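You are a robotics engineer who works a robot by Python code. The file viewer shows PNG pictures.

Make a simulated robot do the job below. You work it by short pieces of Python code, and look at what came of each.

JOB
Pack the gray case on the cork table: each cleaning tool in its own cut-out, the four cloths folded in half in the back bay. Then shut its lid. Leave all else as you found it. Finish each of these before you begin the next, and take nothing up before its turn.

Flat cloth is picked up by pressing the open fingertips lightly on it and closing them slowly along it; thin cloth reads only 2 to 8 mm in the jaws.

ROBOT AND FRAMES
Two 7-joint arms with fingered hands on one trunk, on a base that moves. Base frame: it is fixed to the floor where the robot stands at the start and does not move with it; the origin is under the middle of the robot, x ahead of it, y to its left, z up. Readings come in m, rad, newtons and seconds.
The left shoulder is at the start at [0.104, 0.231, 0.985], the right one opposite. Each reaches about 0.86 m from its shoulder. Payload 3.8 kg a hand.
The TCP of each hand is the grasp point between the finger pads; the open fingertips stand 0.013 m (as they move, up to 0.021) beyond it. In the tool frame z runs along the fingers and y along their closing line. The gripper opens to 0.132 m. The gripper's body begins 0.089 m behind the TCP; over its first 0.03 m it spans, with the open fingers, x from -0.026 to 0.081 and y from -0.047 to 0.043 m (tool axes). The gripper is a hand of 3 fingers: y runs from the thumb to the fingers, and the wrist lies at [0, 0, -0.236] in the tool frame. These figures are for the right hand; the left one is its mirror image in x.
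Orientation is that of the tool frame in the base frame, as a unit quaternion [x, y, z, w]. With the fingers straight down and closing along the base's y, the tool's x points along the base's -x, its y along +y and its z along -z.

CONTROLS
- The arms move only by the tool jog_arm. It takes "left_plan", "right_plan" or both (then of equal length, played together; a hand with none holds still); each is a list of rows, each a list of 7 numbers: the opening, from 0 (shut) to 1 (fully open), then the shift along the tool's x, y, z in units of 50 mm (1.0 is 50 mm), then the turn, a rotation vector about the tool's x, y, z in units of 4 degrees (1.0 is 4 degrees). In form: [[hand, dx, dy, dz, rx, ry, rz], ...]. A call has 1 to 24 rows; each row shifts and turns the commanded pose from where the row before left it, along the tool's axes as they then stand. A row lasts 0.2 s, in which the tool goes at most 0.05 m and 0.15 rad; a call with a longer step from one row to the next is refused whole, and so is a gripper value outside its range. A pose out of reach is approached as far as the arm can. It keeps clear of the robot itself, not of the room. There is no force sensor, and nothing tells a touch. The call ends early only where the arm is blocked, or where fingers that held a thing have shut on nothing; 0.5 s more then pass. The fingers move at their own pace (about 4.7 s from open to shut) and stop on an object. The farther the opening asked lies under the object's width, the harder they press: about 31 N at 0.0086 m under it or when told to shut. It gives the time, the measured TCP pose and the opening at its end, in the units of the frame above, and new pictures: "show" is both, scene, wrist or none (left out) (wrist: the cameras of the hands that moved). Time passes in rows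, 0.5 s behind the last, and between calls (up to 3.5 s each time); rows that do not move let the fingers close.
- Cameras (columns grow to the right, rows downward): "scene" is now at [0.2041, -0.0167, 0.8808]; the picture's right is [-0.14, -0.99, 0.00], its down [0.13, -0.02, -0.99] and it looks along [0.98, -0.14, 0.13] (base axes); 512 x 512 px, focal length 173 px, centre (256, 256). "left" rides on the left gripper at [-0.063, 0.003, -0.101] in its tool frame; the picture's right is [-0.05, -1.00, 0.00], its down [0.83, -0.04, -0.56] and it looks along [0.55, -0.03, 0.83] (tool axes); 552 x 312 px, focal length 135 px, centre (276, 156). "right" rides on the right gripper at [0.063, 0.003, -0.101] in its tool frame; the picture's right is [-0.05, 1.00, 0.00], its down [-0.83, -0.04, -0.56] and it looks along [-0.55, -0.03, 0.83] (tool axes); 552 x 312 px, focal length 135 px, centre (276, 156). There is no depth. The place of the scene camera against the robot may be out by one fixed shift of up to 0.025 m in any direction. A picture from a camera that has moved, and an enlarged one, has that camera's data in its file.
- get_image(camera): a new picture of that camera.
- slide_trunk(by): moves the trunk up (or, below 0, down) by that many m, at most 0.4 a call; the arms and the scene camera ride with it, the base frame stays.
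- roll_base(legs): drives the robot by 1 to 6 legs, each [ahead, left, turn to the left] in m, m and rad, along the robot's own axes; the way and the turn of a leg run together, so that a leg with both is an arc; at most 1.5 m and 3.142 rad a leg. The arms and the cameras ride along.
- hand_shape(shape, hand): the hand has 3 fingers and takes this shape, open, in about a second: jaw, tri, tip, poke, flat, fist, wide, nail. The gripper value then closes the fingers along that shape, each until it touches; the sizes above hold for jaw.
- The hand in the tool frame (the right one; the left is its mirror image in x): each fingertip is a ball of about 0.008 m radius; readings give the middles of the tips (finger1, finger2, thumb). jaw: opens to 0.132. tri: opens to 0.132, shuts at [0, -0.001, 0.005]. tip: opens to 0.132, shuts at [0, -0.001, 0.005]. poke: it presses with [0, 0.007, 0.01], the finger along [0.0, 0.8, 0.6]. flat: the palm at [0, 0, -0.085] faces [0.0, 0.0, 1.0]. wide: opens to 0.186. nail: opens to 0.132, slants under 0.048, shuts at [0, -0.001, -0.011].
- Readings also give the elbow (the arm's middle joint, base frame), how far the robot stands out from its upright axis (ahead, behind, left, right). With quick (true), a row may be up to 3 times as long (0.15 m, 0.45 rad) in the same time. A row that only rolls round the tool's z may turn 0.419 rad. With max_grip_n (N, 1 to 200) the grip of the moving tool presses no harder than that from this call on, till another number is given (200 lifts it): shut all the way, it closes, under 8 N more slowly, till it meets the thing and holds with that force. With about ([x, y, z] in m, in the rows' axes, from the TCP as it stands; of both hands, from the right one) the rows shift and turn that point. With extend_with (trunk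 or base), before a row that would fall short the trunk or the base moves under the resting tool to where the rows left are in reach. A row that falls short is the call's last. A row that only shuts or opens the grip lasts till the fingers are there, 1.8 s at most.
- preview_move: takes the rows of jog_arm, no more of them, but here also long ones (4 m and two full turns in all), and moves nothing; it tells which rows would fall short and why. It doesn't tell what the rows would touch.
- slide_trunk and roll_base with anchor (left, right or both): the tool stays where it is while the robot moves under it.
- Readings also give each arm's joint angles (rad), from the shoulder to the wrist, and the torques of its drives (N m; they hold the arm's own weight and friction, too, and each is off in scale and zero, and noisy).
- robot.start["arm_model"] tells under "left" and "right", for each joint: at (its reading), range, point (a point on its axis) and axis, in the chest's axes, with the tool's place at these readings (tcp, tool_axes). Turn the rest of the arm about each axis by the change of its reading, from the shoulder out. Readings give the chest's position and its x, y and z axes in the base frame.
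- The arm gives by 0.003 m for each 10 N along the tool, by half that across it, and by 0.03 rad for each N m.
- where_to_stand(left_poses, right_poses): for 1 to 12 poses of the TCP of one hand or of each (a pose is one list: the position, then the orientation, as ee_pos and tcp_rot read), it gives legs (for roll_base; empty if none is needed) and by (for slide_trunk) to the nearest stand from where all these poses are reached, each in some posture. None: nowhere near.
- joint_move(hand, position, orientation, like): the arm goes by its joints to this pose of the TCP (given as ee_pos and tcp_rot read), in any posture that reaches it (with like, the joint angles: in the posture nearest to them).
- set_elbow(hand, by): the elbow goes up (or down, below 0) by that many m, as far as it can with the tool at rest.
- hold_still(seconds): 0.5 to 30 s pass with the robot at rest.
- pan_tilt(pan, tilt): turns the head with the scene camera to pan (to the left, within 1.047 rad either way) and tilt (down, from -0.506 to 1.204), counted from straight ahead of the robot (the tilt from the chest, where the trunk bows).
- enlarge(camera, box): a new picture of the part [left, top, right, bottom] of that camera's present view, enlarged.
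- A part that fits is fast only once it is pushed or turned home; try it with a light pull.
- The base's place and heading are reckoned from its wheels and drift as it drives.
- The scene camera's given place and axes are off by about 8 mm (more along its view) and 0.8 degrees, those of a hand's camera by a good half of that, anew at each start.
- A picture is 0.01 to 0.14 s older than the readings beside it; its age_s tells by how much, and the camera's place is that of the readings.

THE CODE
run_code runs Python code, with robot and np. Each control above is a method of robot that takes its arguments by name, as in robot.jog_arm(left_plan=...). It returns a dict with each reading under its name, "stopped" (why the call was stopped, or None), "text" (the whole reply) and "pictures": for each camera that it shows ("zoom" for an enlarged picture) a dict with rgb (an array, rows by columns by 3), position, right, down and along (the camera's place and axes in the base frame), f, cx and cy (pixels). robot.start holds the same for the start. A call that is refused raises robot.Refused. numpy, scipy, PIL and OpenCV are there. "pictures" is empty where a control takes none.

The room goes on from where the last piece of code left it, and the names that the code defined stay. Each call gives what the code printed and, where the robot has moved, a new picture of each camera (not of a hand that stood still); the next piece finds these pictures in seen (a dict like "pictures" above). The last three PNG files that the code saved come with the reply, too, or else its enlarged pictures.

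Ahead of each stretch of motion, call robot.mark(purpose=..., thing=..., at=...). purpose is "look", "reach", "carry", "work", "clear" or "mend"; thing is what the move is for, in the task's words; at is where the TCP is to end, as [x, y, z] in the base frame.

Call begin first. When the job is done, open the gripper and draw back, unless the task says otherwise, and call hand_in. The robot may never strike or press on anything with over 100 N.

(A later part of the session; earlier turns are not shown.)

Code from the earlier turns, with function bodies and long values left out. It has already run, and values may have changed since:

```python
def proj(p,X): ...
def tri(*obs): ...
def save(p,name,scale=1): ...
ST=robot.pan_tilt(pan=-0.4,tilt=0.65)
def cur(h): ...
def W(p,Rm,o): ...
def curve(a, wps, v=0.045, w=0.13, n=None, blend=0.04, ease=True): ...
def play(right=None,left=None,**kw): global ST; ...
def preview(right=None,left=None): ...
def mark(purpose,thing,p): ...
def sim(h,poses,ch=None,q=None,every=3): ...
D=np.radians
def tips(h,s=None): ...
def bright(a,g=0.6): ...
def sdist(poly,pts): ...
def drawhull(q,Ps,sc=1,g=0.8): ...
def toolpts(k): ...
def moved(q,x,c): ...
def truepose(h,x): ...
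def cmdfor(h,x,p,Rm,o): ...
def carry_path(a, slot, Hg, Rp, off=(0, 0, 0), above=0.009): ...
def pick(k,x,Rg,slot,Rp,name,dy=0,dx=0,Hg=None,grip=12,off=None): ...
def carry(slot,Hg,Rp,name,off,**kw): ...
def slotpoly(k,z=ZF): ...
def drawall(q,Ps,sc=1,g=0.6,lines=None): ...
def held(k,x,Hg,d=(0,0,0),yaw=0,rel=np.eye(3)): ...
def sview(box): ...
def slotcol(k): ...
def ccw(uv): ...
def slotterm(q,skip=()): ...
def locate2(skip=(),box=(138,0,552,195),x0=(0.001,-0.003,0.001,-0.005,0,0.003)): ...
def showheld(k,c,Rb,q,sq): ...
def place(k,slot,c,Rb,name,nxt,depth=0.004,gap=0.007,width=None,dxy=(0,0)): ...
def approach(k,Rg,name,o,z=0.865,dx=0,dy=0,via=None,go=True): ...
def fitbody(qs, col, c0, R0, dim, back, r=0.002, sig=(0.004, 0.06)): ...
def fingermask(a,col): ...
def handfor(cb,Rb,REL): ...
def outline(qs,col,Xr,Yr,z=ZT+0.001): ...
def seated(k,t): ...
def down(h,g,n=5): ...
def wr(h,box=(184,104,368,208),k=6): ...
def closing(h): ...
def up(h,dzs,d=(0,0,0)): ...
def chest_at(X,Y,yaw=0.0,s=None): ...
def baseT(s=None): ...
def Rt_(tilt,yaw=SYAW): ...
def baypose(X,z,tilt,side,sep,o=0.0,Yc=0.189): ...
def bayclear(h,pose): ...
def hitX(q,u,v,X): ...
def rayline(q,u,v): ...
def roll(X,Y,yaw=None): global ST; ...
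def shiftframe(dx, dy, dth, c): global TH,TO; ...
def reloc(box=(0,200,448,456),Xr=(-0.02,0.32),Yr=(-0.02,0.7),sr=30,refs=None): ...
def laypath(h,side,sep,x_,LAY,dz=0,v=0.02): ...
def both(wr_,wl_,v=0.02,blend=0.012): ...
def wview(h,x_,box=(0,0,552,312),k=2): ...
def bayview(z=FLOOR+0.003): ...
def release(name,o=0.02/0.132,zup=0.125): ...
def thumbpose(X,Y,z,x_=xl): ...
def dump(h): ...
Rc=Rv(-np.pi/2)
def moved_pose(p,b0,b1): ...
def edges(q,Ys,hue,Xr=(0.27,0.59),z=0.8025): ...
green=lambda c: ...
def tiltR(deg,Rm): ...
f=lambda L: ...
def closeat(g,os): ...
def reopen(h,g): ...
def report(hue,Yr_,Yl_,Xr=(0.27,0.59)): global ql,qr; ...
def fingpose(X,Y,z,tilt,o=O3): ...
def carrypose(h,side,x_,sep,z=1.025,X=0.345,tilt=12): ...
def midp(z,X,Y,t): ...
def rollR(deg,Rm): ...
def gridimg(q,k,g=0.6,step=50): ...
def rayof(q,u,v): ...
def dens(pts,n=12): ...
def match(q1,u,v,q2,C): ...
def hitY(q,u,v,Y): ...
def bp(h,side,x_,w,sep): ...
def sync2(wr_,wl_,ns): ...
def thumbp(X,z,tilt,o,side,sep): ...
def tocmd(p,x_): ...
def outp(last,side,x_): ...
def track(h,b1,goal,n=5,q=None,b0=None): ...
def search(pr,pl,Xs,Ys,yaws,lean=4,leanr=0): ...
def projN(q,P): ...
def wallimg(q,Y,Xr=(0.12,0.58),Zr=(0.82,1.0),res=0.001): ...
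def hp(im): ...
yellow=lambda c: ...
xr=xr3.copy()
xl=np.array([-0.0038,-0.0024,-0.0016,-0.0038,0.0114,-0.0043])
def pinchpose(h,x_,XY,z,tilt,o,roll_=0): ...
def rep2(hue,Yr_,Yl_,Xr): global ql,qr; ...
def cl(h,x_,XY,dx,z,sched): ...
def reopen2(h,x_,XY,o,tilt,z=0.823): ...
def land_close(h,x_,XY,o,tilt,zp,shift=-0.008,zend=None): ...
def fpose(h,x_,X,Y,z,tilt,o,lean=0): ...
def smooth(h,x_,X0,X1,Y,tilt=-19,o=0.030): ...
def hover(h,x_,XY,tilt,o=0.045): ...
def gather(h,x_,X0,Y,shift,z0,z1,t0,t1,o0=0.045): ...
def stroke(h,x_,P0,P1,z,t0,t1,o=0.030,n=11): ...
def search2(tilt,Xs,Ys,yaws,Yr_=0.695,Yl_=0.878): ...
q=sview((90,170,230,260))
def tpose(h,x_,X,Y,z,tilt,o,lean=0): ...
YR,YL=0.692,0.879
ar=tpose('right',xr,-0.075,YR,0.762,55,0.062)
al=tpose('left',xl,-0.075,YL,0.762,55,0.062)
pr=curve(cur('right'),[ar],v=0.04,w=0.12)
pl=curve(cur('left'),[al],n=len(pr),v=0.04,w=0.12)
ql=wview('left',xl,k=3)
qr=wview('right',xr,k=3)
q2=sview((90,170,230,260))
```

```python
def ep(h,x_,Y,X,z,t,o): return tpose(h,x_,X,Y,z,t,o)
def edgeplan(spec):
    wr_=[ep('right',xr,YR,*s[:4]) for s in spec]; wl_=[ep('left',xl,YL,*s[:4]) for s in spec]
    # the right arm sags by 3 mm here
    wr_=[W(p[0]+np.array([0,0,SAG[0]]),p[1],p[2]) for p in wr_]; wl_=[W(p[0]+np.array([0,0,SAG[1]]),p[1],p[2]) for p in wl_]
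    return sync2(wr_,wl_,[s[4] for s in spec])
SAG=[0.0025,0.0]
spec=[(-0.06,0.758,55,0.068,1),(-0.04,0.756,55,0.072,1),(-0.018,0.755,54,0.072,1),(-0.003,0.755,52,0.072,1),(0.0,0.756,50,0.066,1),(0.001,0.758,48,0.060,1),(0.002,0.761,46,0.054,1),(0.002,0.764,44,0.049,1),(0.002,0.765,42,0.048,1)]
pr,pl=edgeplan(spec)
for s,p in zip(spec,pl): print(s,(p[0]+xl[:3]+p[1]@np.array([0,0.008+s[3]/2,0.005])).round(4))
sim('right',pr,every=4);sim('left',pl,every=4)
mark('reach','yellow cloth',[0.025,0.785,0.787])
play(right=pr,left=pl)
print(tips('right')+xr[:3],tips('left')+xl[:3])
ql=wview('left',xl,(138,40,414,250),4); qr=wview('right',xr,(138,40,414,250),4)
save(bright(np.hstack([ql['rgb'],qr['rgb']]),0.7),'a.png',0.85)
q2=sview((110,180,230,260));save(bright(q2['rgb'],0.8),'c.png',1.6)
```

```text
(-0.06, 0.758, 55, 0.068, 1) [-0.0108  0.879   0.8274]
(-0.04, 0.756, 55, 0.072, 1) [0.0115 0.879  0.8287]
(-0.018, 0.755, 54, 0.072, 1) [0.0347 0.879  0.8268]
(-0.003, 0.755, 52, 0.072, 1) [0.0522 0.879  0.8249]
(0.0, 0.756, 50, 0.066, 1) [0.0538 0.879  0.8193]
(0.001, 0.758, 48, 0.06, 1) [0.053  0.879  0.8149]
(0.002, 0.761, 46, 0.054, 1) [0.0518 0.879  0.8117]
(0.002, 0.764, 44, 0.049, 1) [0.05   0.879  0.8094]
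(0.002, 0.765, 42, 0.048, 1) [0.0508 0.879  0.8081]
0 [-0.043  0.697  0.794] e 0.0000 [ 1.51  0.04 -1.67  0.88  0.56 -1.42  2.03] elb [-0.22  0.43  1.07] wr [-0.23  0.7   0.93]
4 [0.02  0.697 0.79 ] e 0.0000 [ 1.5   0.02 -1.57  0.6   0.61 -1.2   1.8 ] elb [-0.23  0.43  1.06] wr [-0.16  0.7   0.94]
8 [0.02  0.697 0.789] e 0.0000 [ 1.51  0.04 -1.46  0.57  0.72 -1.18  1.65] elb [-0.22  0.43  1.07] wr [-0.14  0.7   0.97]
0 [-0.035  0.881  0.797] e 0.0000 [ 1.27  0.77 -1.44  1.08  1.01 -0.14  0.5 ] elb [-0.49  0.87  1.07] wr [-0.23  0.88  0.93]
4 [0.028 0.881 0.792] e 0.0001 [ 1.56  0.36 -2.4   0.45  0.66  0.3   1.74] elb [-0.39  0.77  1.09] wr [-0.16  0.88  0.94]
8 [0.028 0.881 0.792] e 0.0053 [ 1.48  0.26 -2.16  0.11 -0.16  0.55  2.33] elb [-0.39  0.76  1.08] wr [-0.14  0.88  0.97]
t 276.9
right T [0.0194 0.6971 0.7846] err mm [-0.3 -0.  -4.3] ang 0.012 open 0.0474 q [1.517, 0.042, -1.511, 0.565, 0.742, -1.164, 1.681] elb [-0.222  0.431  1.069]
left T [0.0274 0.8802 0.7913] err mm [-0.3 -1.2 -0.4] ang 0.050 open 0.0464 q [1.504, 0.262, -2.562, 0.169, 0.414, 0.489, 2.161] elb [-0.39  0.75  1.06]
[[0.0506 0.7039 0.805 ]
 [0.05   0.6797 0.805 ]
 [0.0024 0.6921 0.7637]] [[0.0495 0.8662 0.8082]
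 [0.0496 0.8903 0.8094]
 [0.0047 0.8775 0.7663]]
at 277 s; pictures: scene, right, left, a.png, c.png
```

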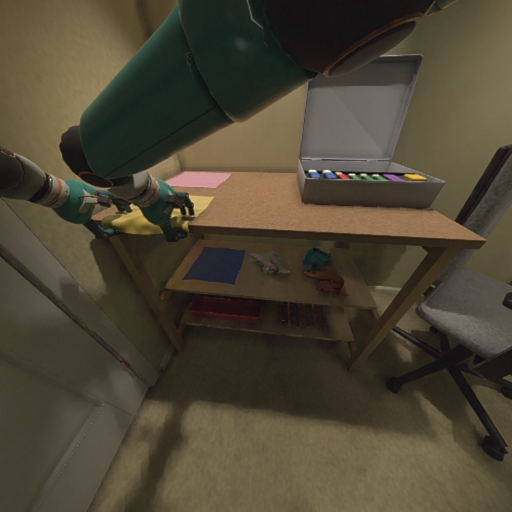

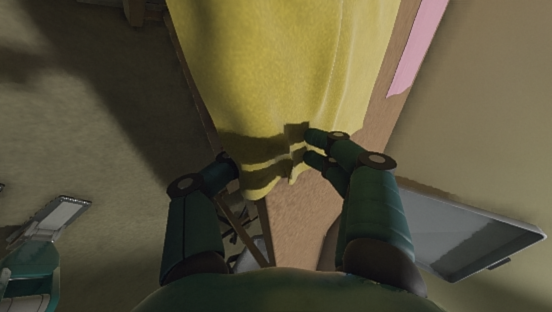

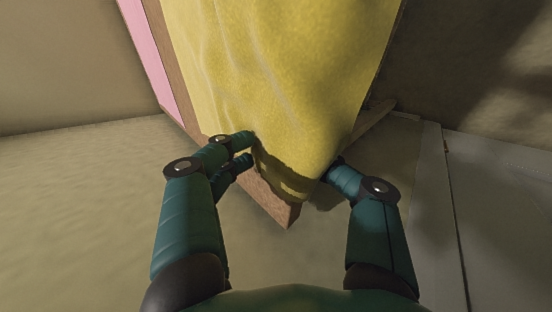

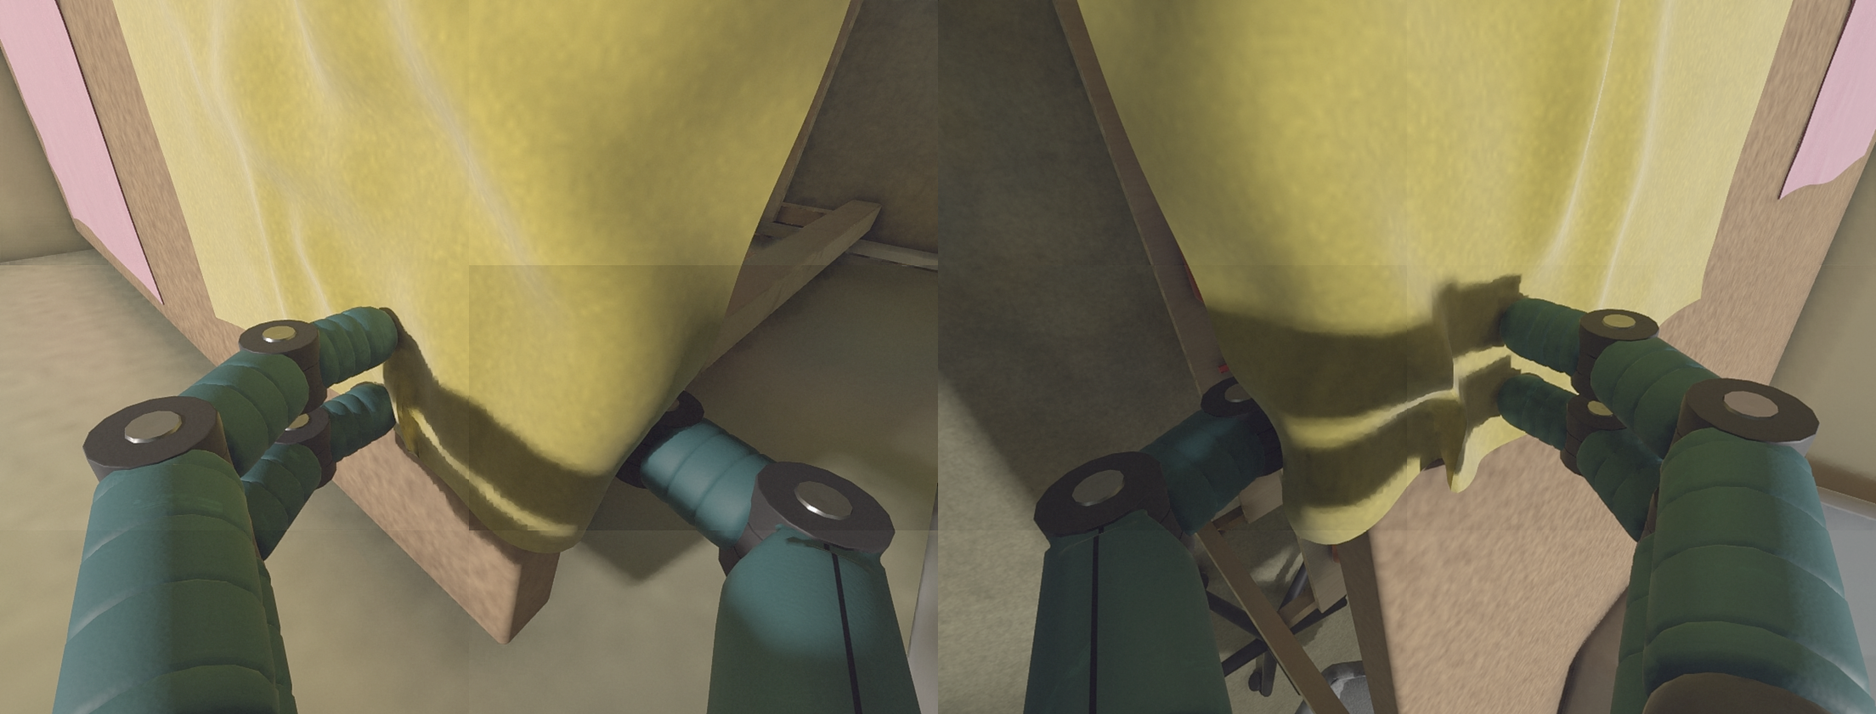

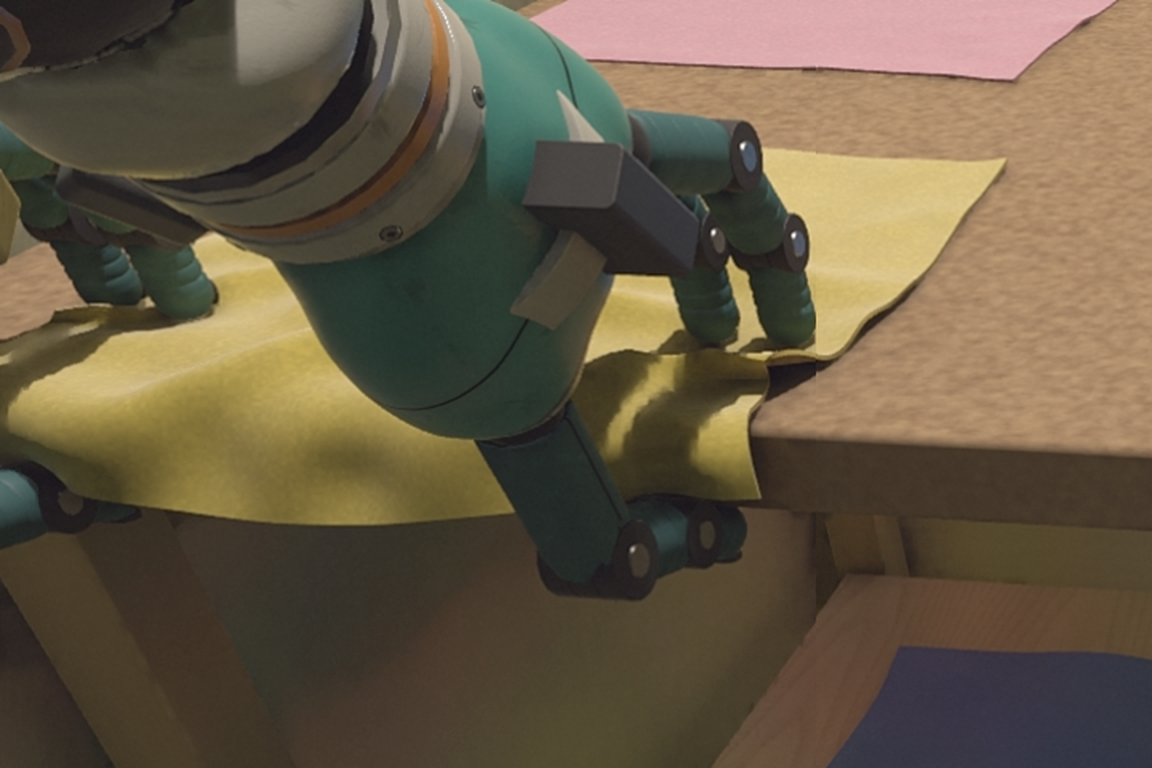

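```python
k=0.85
print(tri((q2,785/1.6,318/1.6),(qr,(1520-938)/k,398/k)),tri((q2,708/1.6,318/1.6),(qr,(1524-938)/k,322/k)))
print(tri((q2,182/1.6,290/1.6),(ql,372/k,332/k)),tri((q2,112/1.6,278/1.6),(ql,372/k,406/k)))
print(ST['right_fingertips'],ST['left_fingertips'])
q3=sview((170,195,215,245));save(bright(q3['rgb'],0.8),'c.png',3)
```

```text
(array([0.0497, 0.6799, 0.8064]), [0.001352547666185701, 0.0013525476661856556]) (array([0.0502, 0.7032, 0.8052]), [0.001224661776325599, 0.0012246617763253377])
(array([0.0527, 0.8672, 0.8055]), [0.0008691303293781981, 0.0008691303293782915]) (array([0.0535, 0.8901, 0.8074]), [0.0015878414153613137, 0.0015878414153612692])
[[0.0121, 0.0313, 0.0055], [-0.0121, 0.031, 0.005], [0.0, -0.0321, 0.0043]] [[-0.0118, 0.0313, 0.0055], [0.0123, 0.0323, 0.0048], [-0.0002, -0.0299, 0.0029]]
at 277 s; pictures: c.png
```

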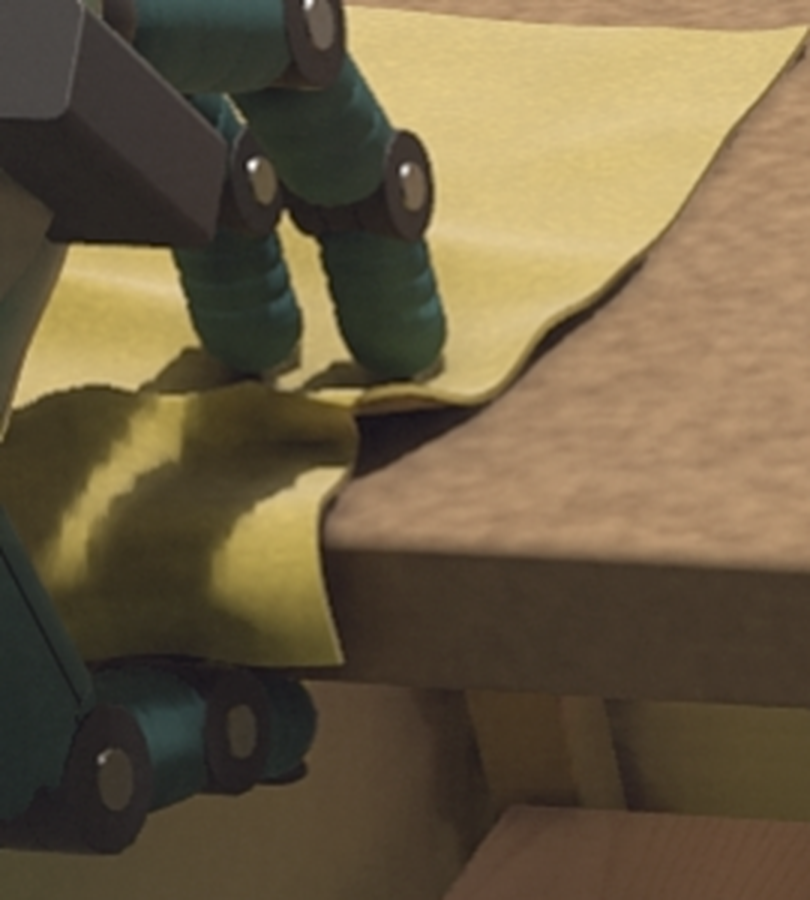

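```python
SAG=[0.0008,-0.001]
spec=[(0.001,0.765,42,0.048,1),(-0.002,0.765,42,0.048,1),(-0.007,0.765,42,0.048,1),(-0.012,0.765,42,0.048,1),(-0.016,0.765,42,0.048,1),(-0.018,0.765,42,0.048,1)]
pr,pl=edgeplan(spec)
mark('work','yellow cloth',[0.005,0.785,0.787])
play(right=pr,left=pl)
def look3():
    global ql,qr,q2
    print(tips('right')+xr[:3],tips('left')+xl[:3])
    ql=wview('left',xl,(138,40,414,250),4); qr=wview('right',xr,(138,40,414,250),4)
    save(bright(np.hstack([ql['rgb'],qr['rgb']]),0.7),'a.png',0.85)
    q2=sview((100,180,220,260));save(bright(q2['rgb'],0.8),'c.png',1.8)
look3()
```

```text
t 278.6
right T [0.     0.6976 0.7843] err mm [ 0.3  0.4 -2.9] ang 0.002 open 0.0493 q [1.532, 0.068, -1.571, 0.674, 0.787, -1.21, 1.752] elb [-0.217  0.428  1.075]
left T [0.0074 0.8807 0.7912] err mm [-0.3 -0.7  0.5] ang 0.041 open 0.0464 q [1.625, 0.45, -2.32, 0.635, 0.241, 0.244, 2.07] elb [-0.396  0.792  1.119]
[[ 0.0339  0.7042  0.8055]
 [ 0.0344  0.6805  0.806 ]
 [-0.0183  0.6919  0.7636]] [[ 0.0308  0.8665  0.8092]
 [ 0.0308  0.8904  0.8101]
 [-0.0155  0.8779  0.7658]]
at 279 s; pictures: scene, right, left, a.png, c.png
```

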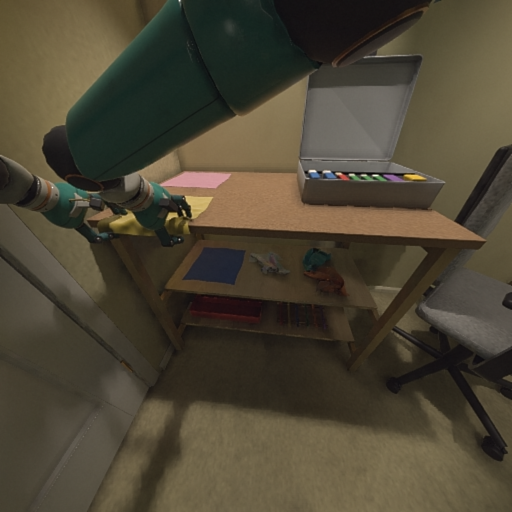

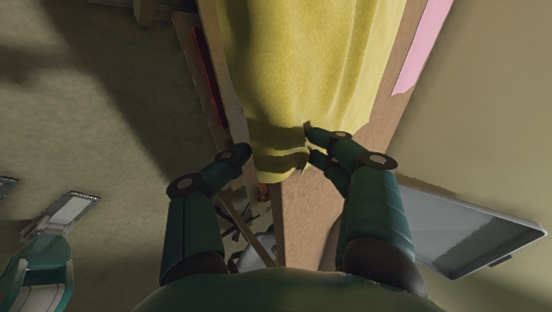

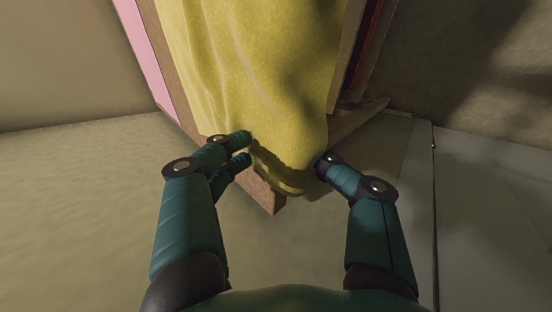

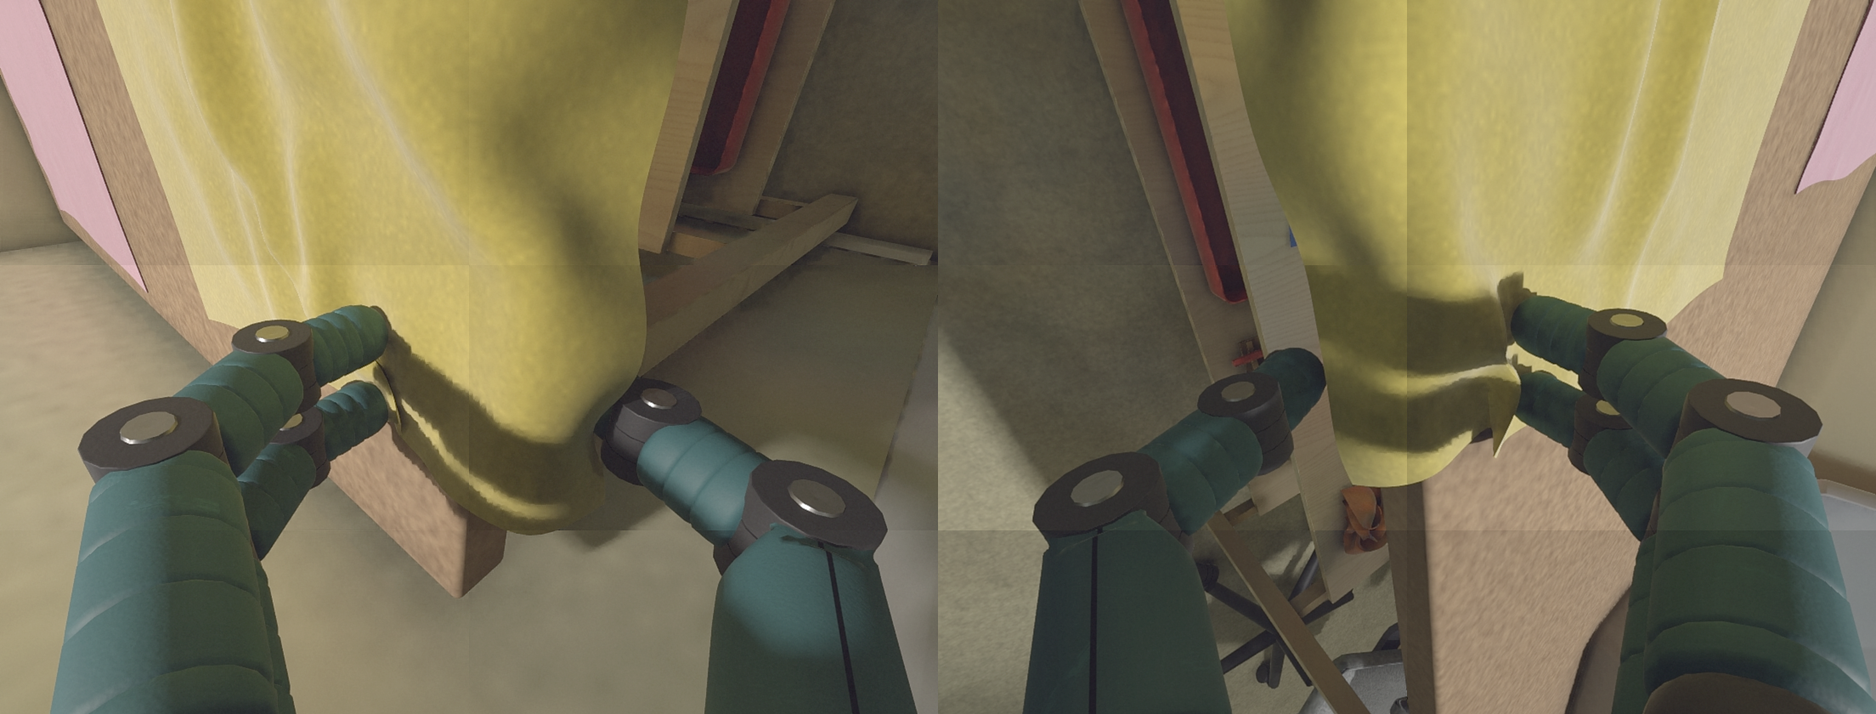

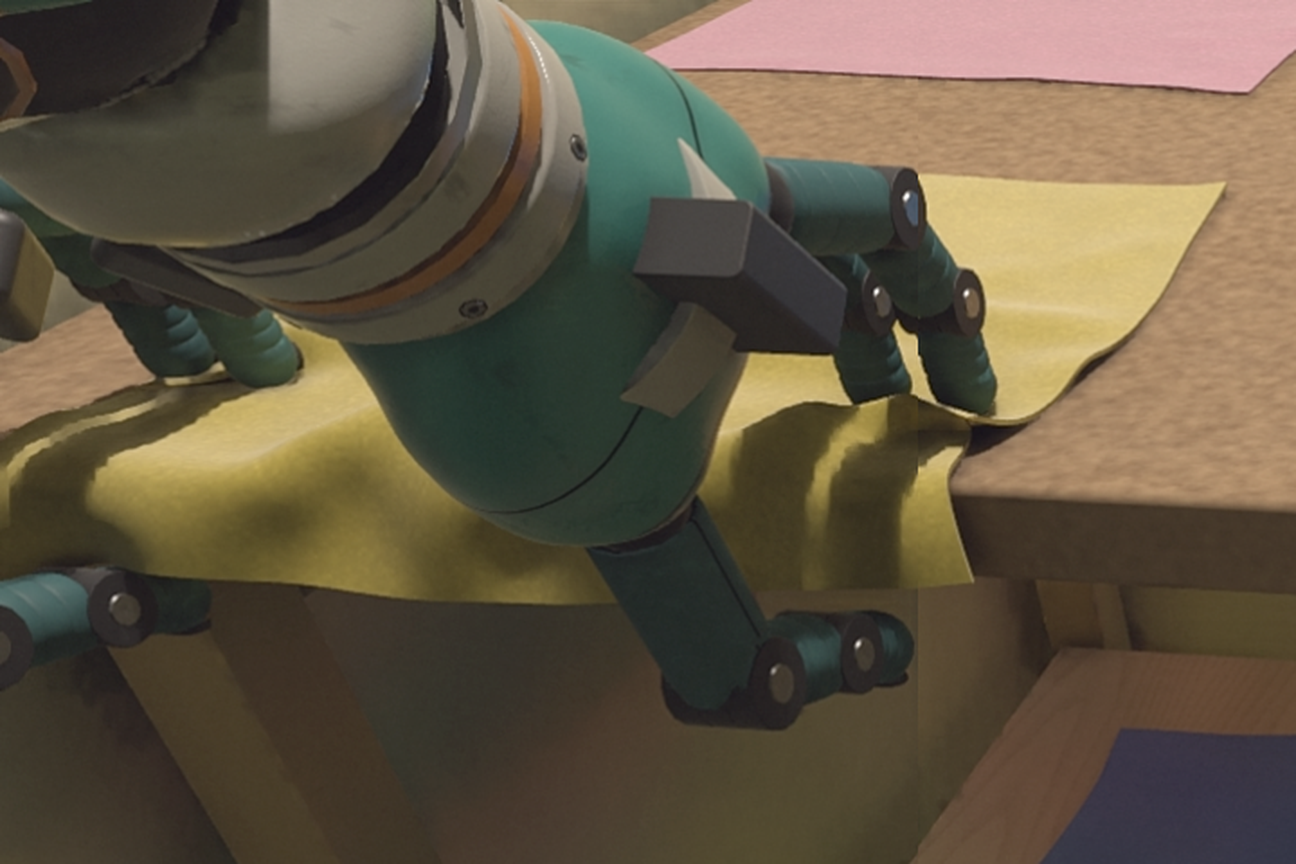

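```python
L=[]
for X,t in ((0.0315,45),(0.031,49),(0.0305,54),(0.029,59),(0.026,61),(0.021,61),(0.016,61),(0.011,61),(0.007,61),(0.005,61)):
    o=0.0422/np.sin(D(t))-0.017
    p=fpose('right',xr,X,YR,0.8076,t,o);L.append(p)
    print(round(o,4),(p[0]+xr[:3]+p[1]@np.array([0,-0.009-o/2,0.004])).round(4))
sim('right',L)
mark('work','yellow cloth',[-0.003,0.692,0.787])
play(right=L);look3()
```

```text
0.0427 [-0.0118  0.692   0.7664]
0.0389 [-0.0068  0.692   0.7663]
0.0352 [-0.0014  0.692   0.7662]
0.0322 [0.0024 0.692  0.7661]
0.0312 [0.0014 0.692  0.766 ]
0.0312 [-0.0036  0.692   0.766 ]
0.0312 [-0.0086  0.692   0.766 ]
0.0312 [-0.0136  0.692   0.766 ]
0.0312 [-0.0176  0.692   0.766 ]
0.0312 [-0.0196  0.692   0.766 ]
0 [0.003 0.697 0.787] e 0.0000 [ 1.53  0.06 -1.59  0.68  0.74 -1.22  1.79] elb [-0.22  0.43  1.07] wr [-0.16  0.7   0.96]
3 [0.008 0.697 0.786] e 0.0000 [ 1.48 -0.03 -1.69  0.6   0.51 -1.25  1.96] elb [-0.24  0.44  1.05] wr [-0.19  0.7   0.91]
6 [-0.004  0.697  0.786] e 0.0000 [ 1.45 -0.04 -1.67  0.64  0.43 -1.31  1.99] elb [-0.25  0.44  1.04] wr [-0.21  0.7   0.9 ]
9 [-0.015  0.697  0.786] e 0.0000 [ 1.44 -0.03 -1.63  0.69  0.39 -1.36  1.99] elb [-0.24  0.43  1.04] wr [-0.22  0.7   0.9 ]
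t 281.2
right T [-0.0138  0.6967  0.7835] err mm [ 1.2 -0.5 -2.2] ang 0.004 open 0.0288 q [1.478, -0.04, -1.745, 0.674, 0.499, -1.328, 2.039] elb [-0.246  0.438  1.048]
[[ 0.0068  0.7034  0.8064]
 [ 0.0085  0.6797  0.807 ]
 [-0.0169  0.6916  0.7677]] [[ 0.0301  0.8664  0.8094]
 [ 0.0302  0.8903  0.8103]
 [-0.0161  0.8778  0.766 ]]
at 281 s; pictures: scene, right, a.png, c.png
```

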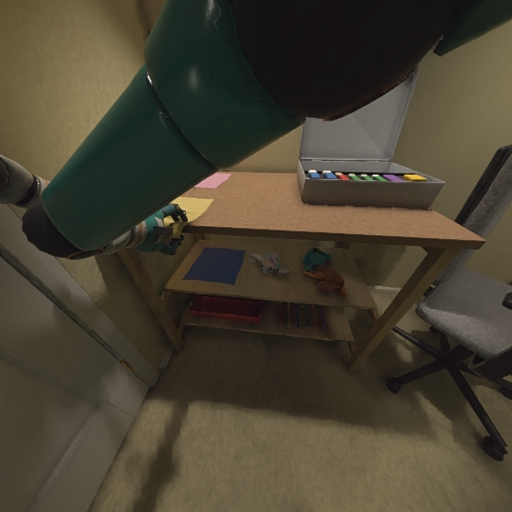

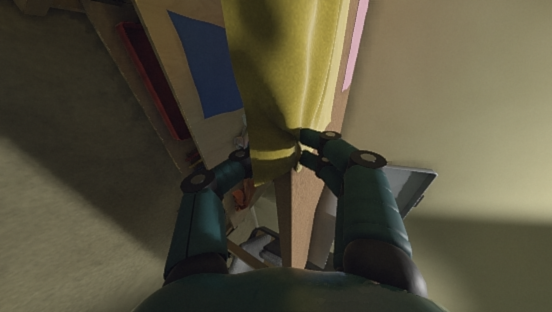

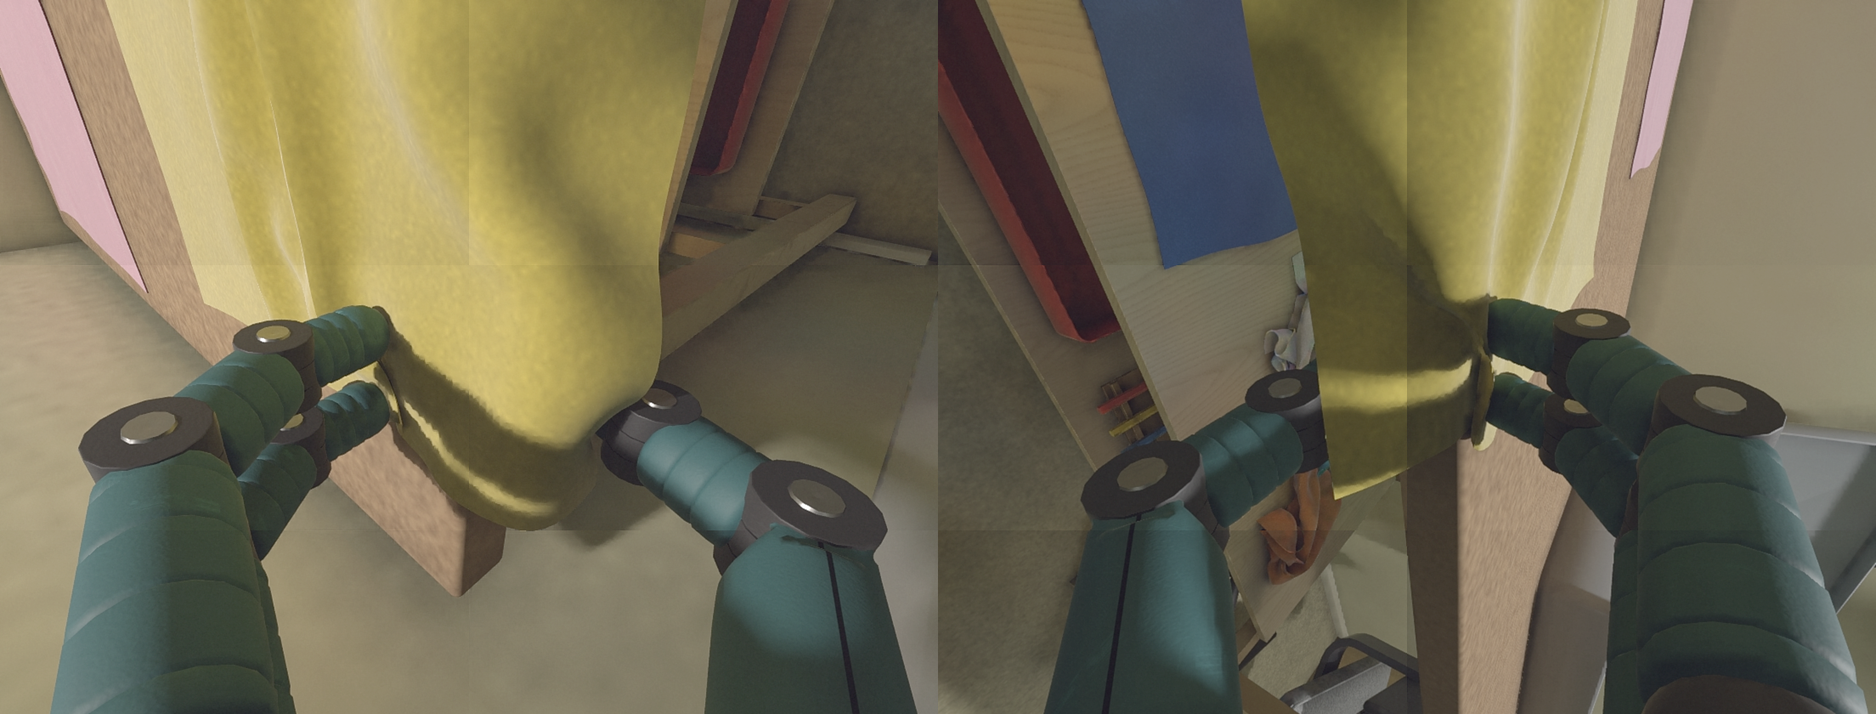

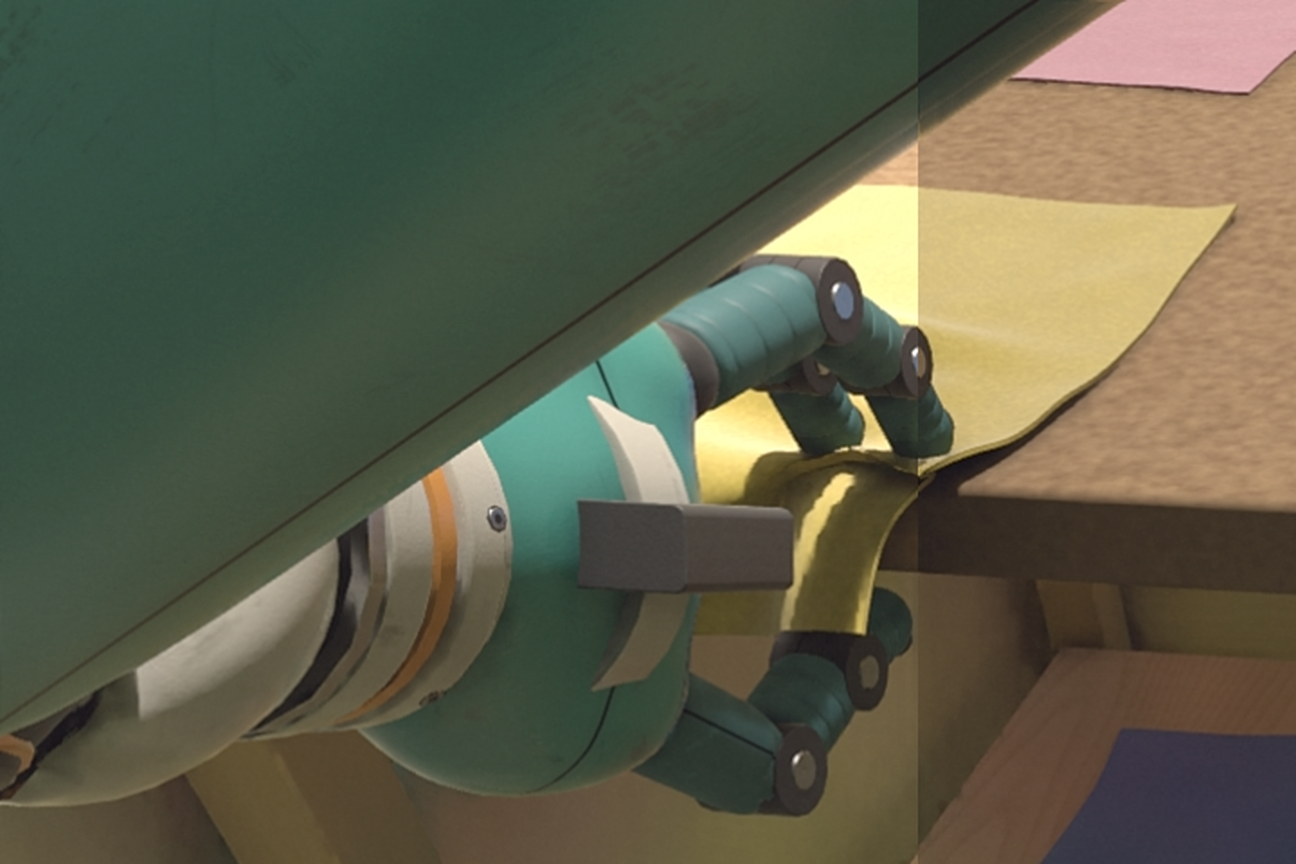

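```python
Lr=[tpose('right',xr,X,YR,z+0.002,t,o) for X,z,t,o in ((-0.0195,0.770,61,0.031),(-0.019,0.780,61,0.031),(-0.019,0.790,60,0.031),(-0.020,0.798,59,0.028),(-0.021,0.802,58,0.024))]
Ll=[tpose('left',xl,X,YL,z,t,o) for X,z,t,o in ((-0.019,0.770,45,0.045),(-0.021,0.780,49,0.040),(-0.024,0.790,53,0.035),(-0.027,0.798,56,0.030),(-0.028,0.802,58,0.025))]
mark('reach','yellow cloth',[-0.015,0.785,0.82])
play(right=Lr,left=Ll);look3()
```

```text
t 282.8
right T [-0.0172  0.6978  0.817 ] err mm [ 0.2  0.6 -3.3] ang 0.002 open 0.0262 q [1.562, 0.065, -1.707, 0.874, 0.583, -1.405, 2.019] elb [-0.216  0.431  1.079]
left T [-0.0182  0.881   0.8232] err mm [-2.  -0.4 -0.8] ang 0.036 open 0.0243 q [1.339, 0.777, -1.55, 1.077, -0.007, -0.073, 1.609] elb [-0.485  0.87   1.085]
[[ 0.0025  0.7047  0.8353]
 [ 0.0017  0.681   0.8347]
 [-0.0211  0.6926  0.8011]] [[-0.0081  0.8665  0.8365]
 [-0.0076  0.8906  0.8371]
 [-0.029   0.878   0.8006]]
at 283 s; pictures: scene, right, left, a.png, c.png
```

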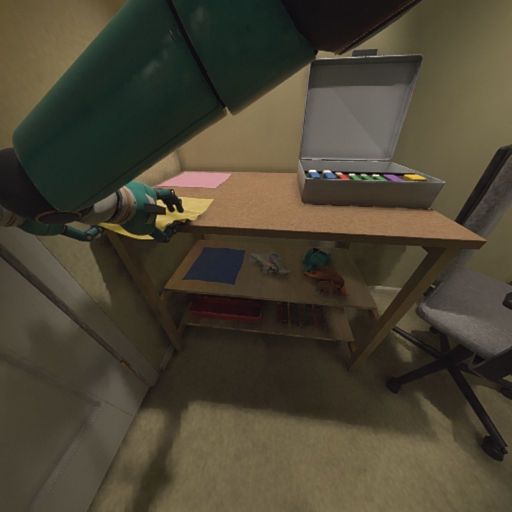

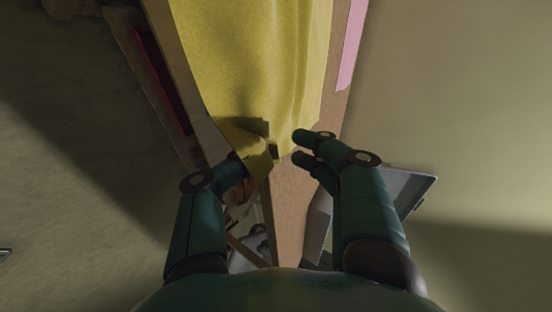

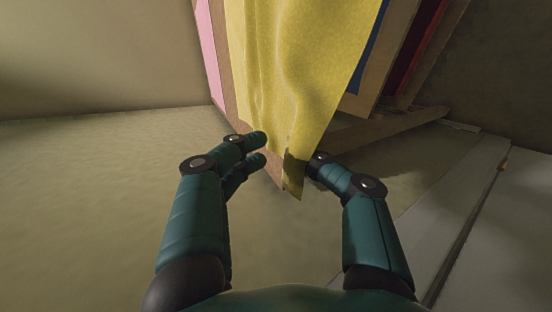

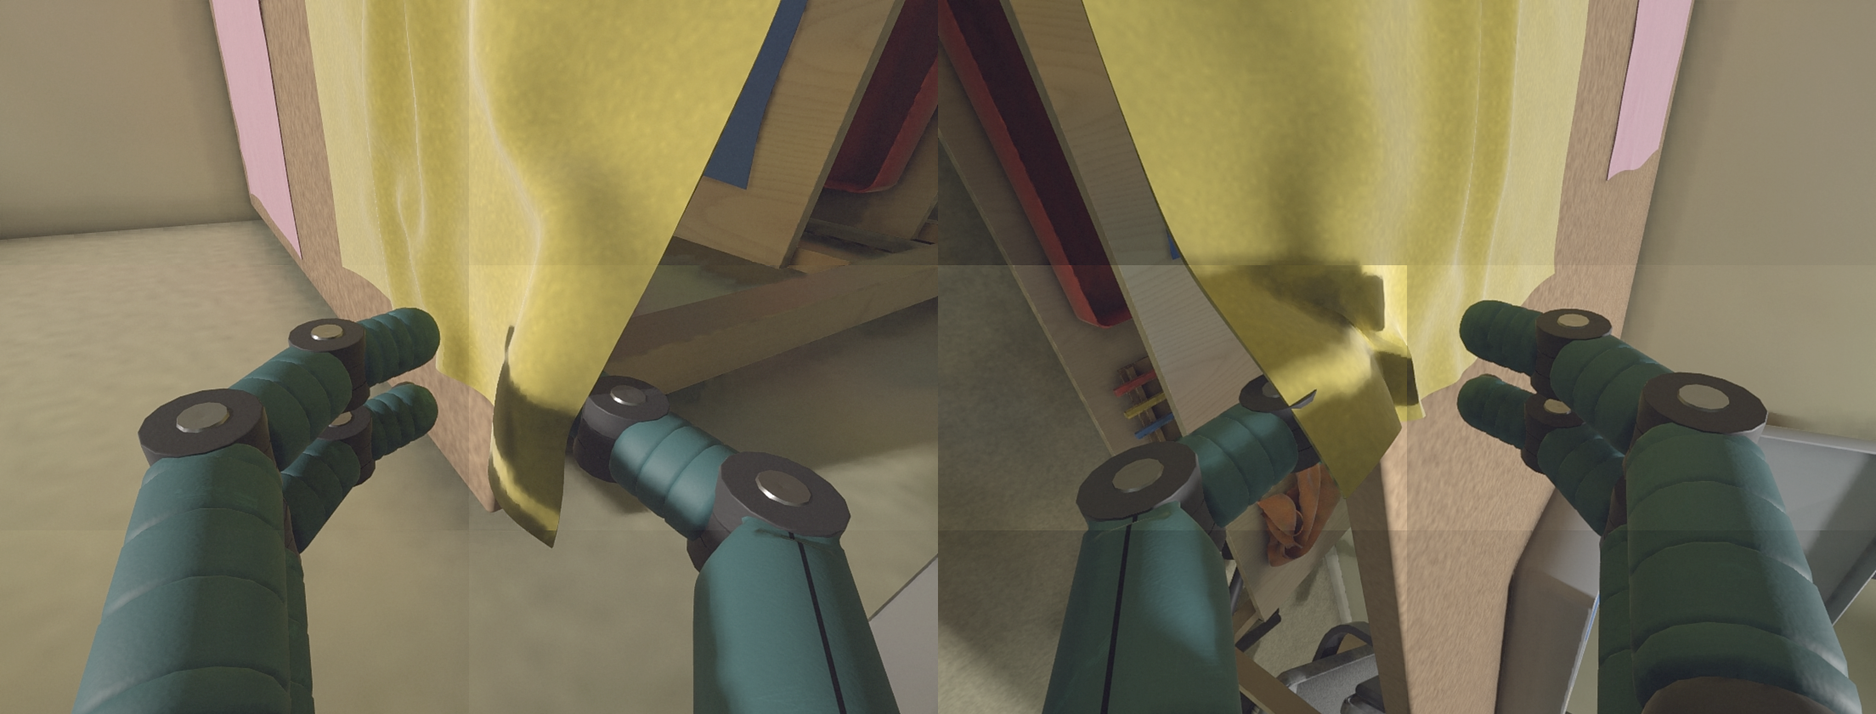

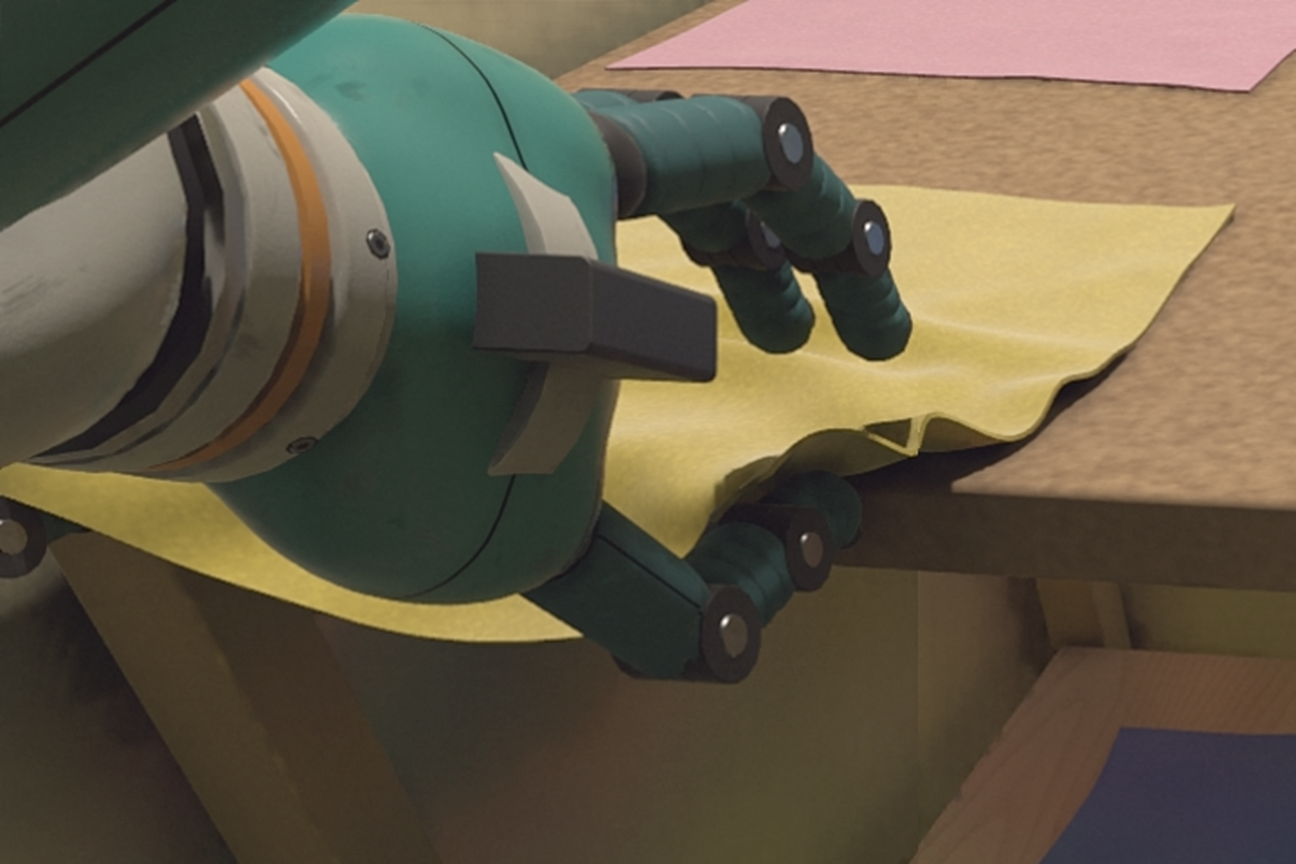

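```python
k=0.85
def epi(qa,u,v,qb,Xs=(-0.05,-0.04,-0.03,-0.02,-0.01,0.0,0.01)):
    for X in Xs:
        P=hitX(qa,u,v,X);print('  ',P.round(4),(proj(qb,P)*1.8).round(0))
print('corner');epi(qr,(1347-938)/k,497/k,q2,(-0.06,-0.055,-0.05,-0.045,-0.04,-0.035,-0.03))
print('kink');epi(qr,(1401-938)/k,427/k,q2,(-0.03,-0.02,-0.01,0,0.01))
print('left corner');epi(ql,553/k,547/k,q2,(-0.07,-0.06,-0.05,-0.04))
q3=sview((165,195,215,245));save(bright(q3['rgb'],0.8),'c.png',3.5)
qq=wview('right',xr,(220,110,312,200),6);save(bright(qq['rgb'],0.6),'a.png',2)
```

```text
corner
   [-0.06    0.6984  0.8367] [640. 446.]
   [-0.055   0.6911  0.8315] [697. 461.]
   [-0.05    0.6839  0.8263] [752. 475.]
   [-0.045   0.6766  0.821 ] [805. 488.]
   [-0.04    0.6693  0.8158] [856. 502.]
   [-0.035   0.6621  0.8105] [906. 514.]
   [-0.03    0.6548  0.8053] [954. 527.]
kink
   [-0.03    0.69    0.8278] [770. 423.]
   [-0.02    0.6805  0.8206] [844. 436.]
   [-0.01    0.6709  0.8133] [915. 448.]
   [0.     0.6614 0.806 ] [981. 459.]
   [0.01   0.6519 0.7987] [1044.  470.]
left corner
   [-0.07    0.8786  0.8371] [-232.  422.]
   [-0.06    0.897   0.8256] [-233.  448.]
   [-0.05    0.9155  0.8141] [-233.  471.]
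   [-0.04    0.9339  0.8026] [-234.  492.]
at 283 s; pictures: c.png, a.png
```

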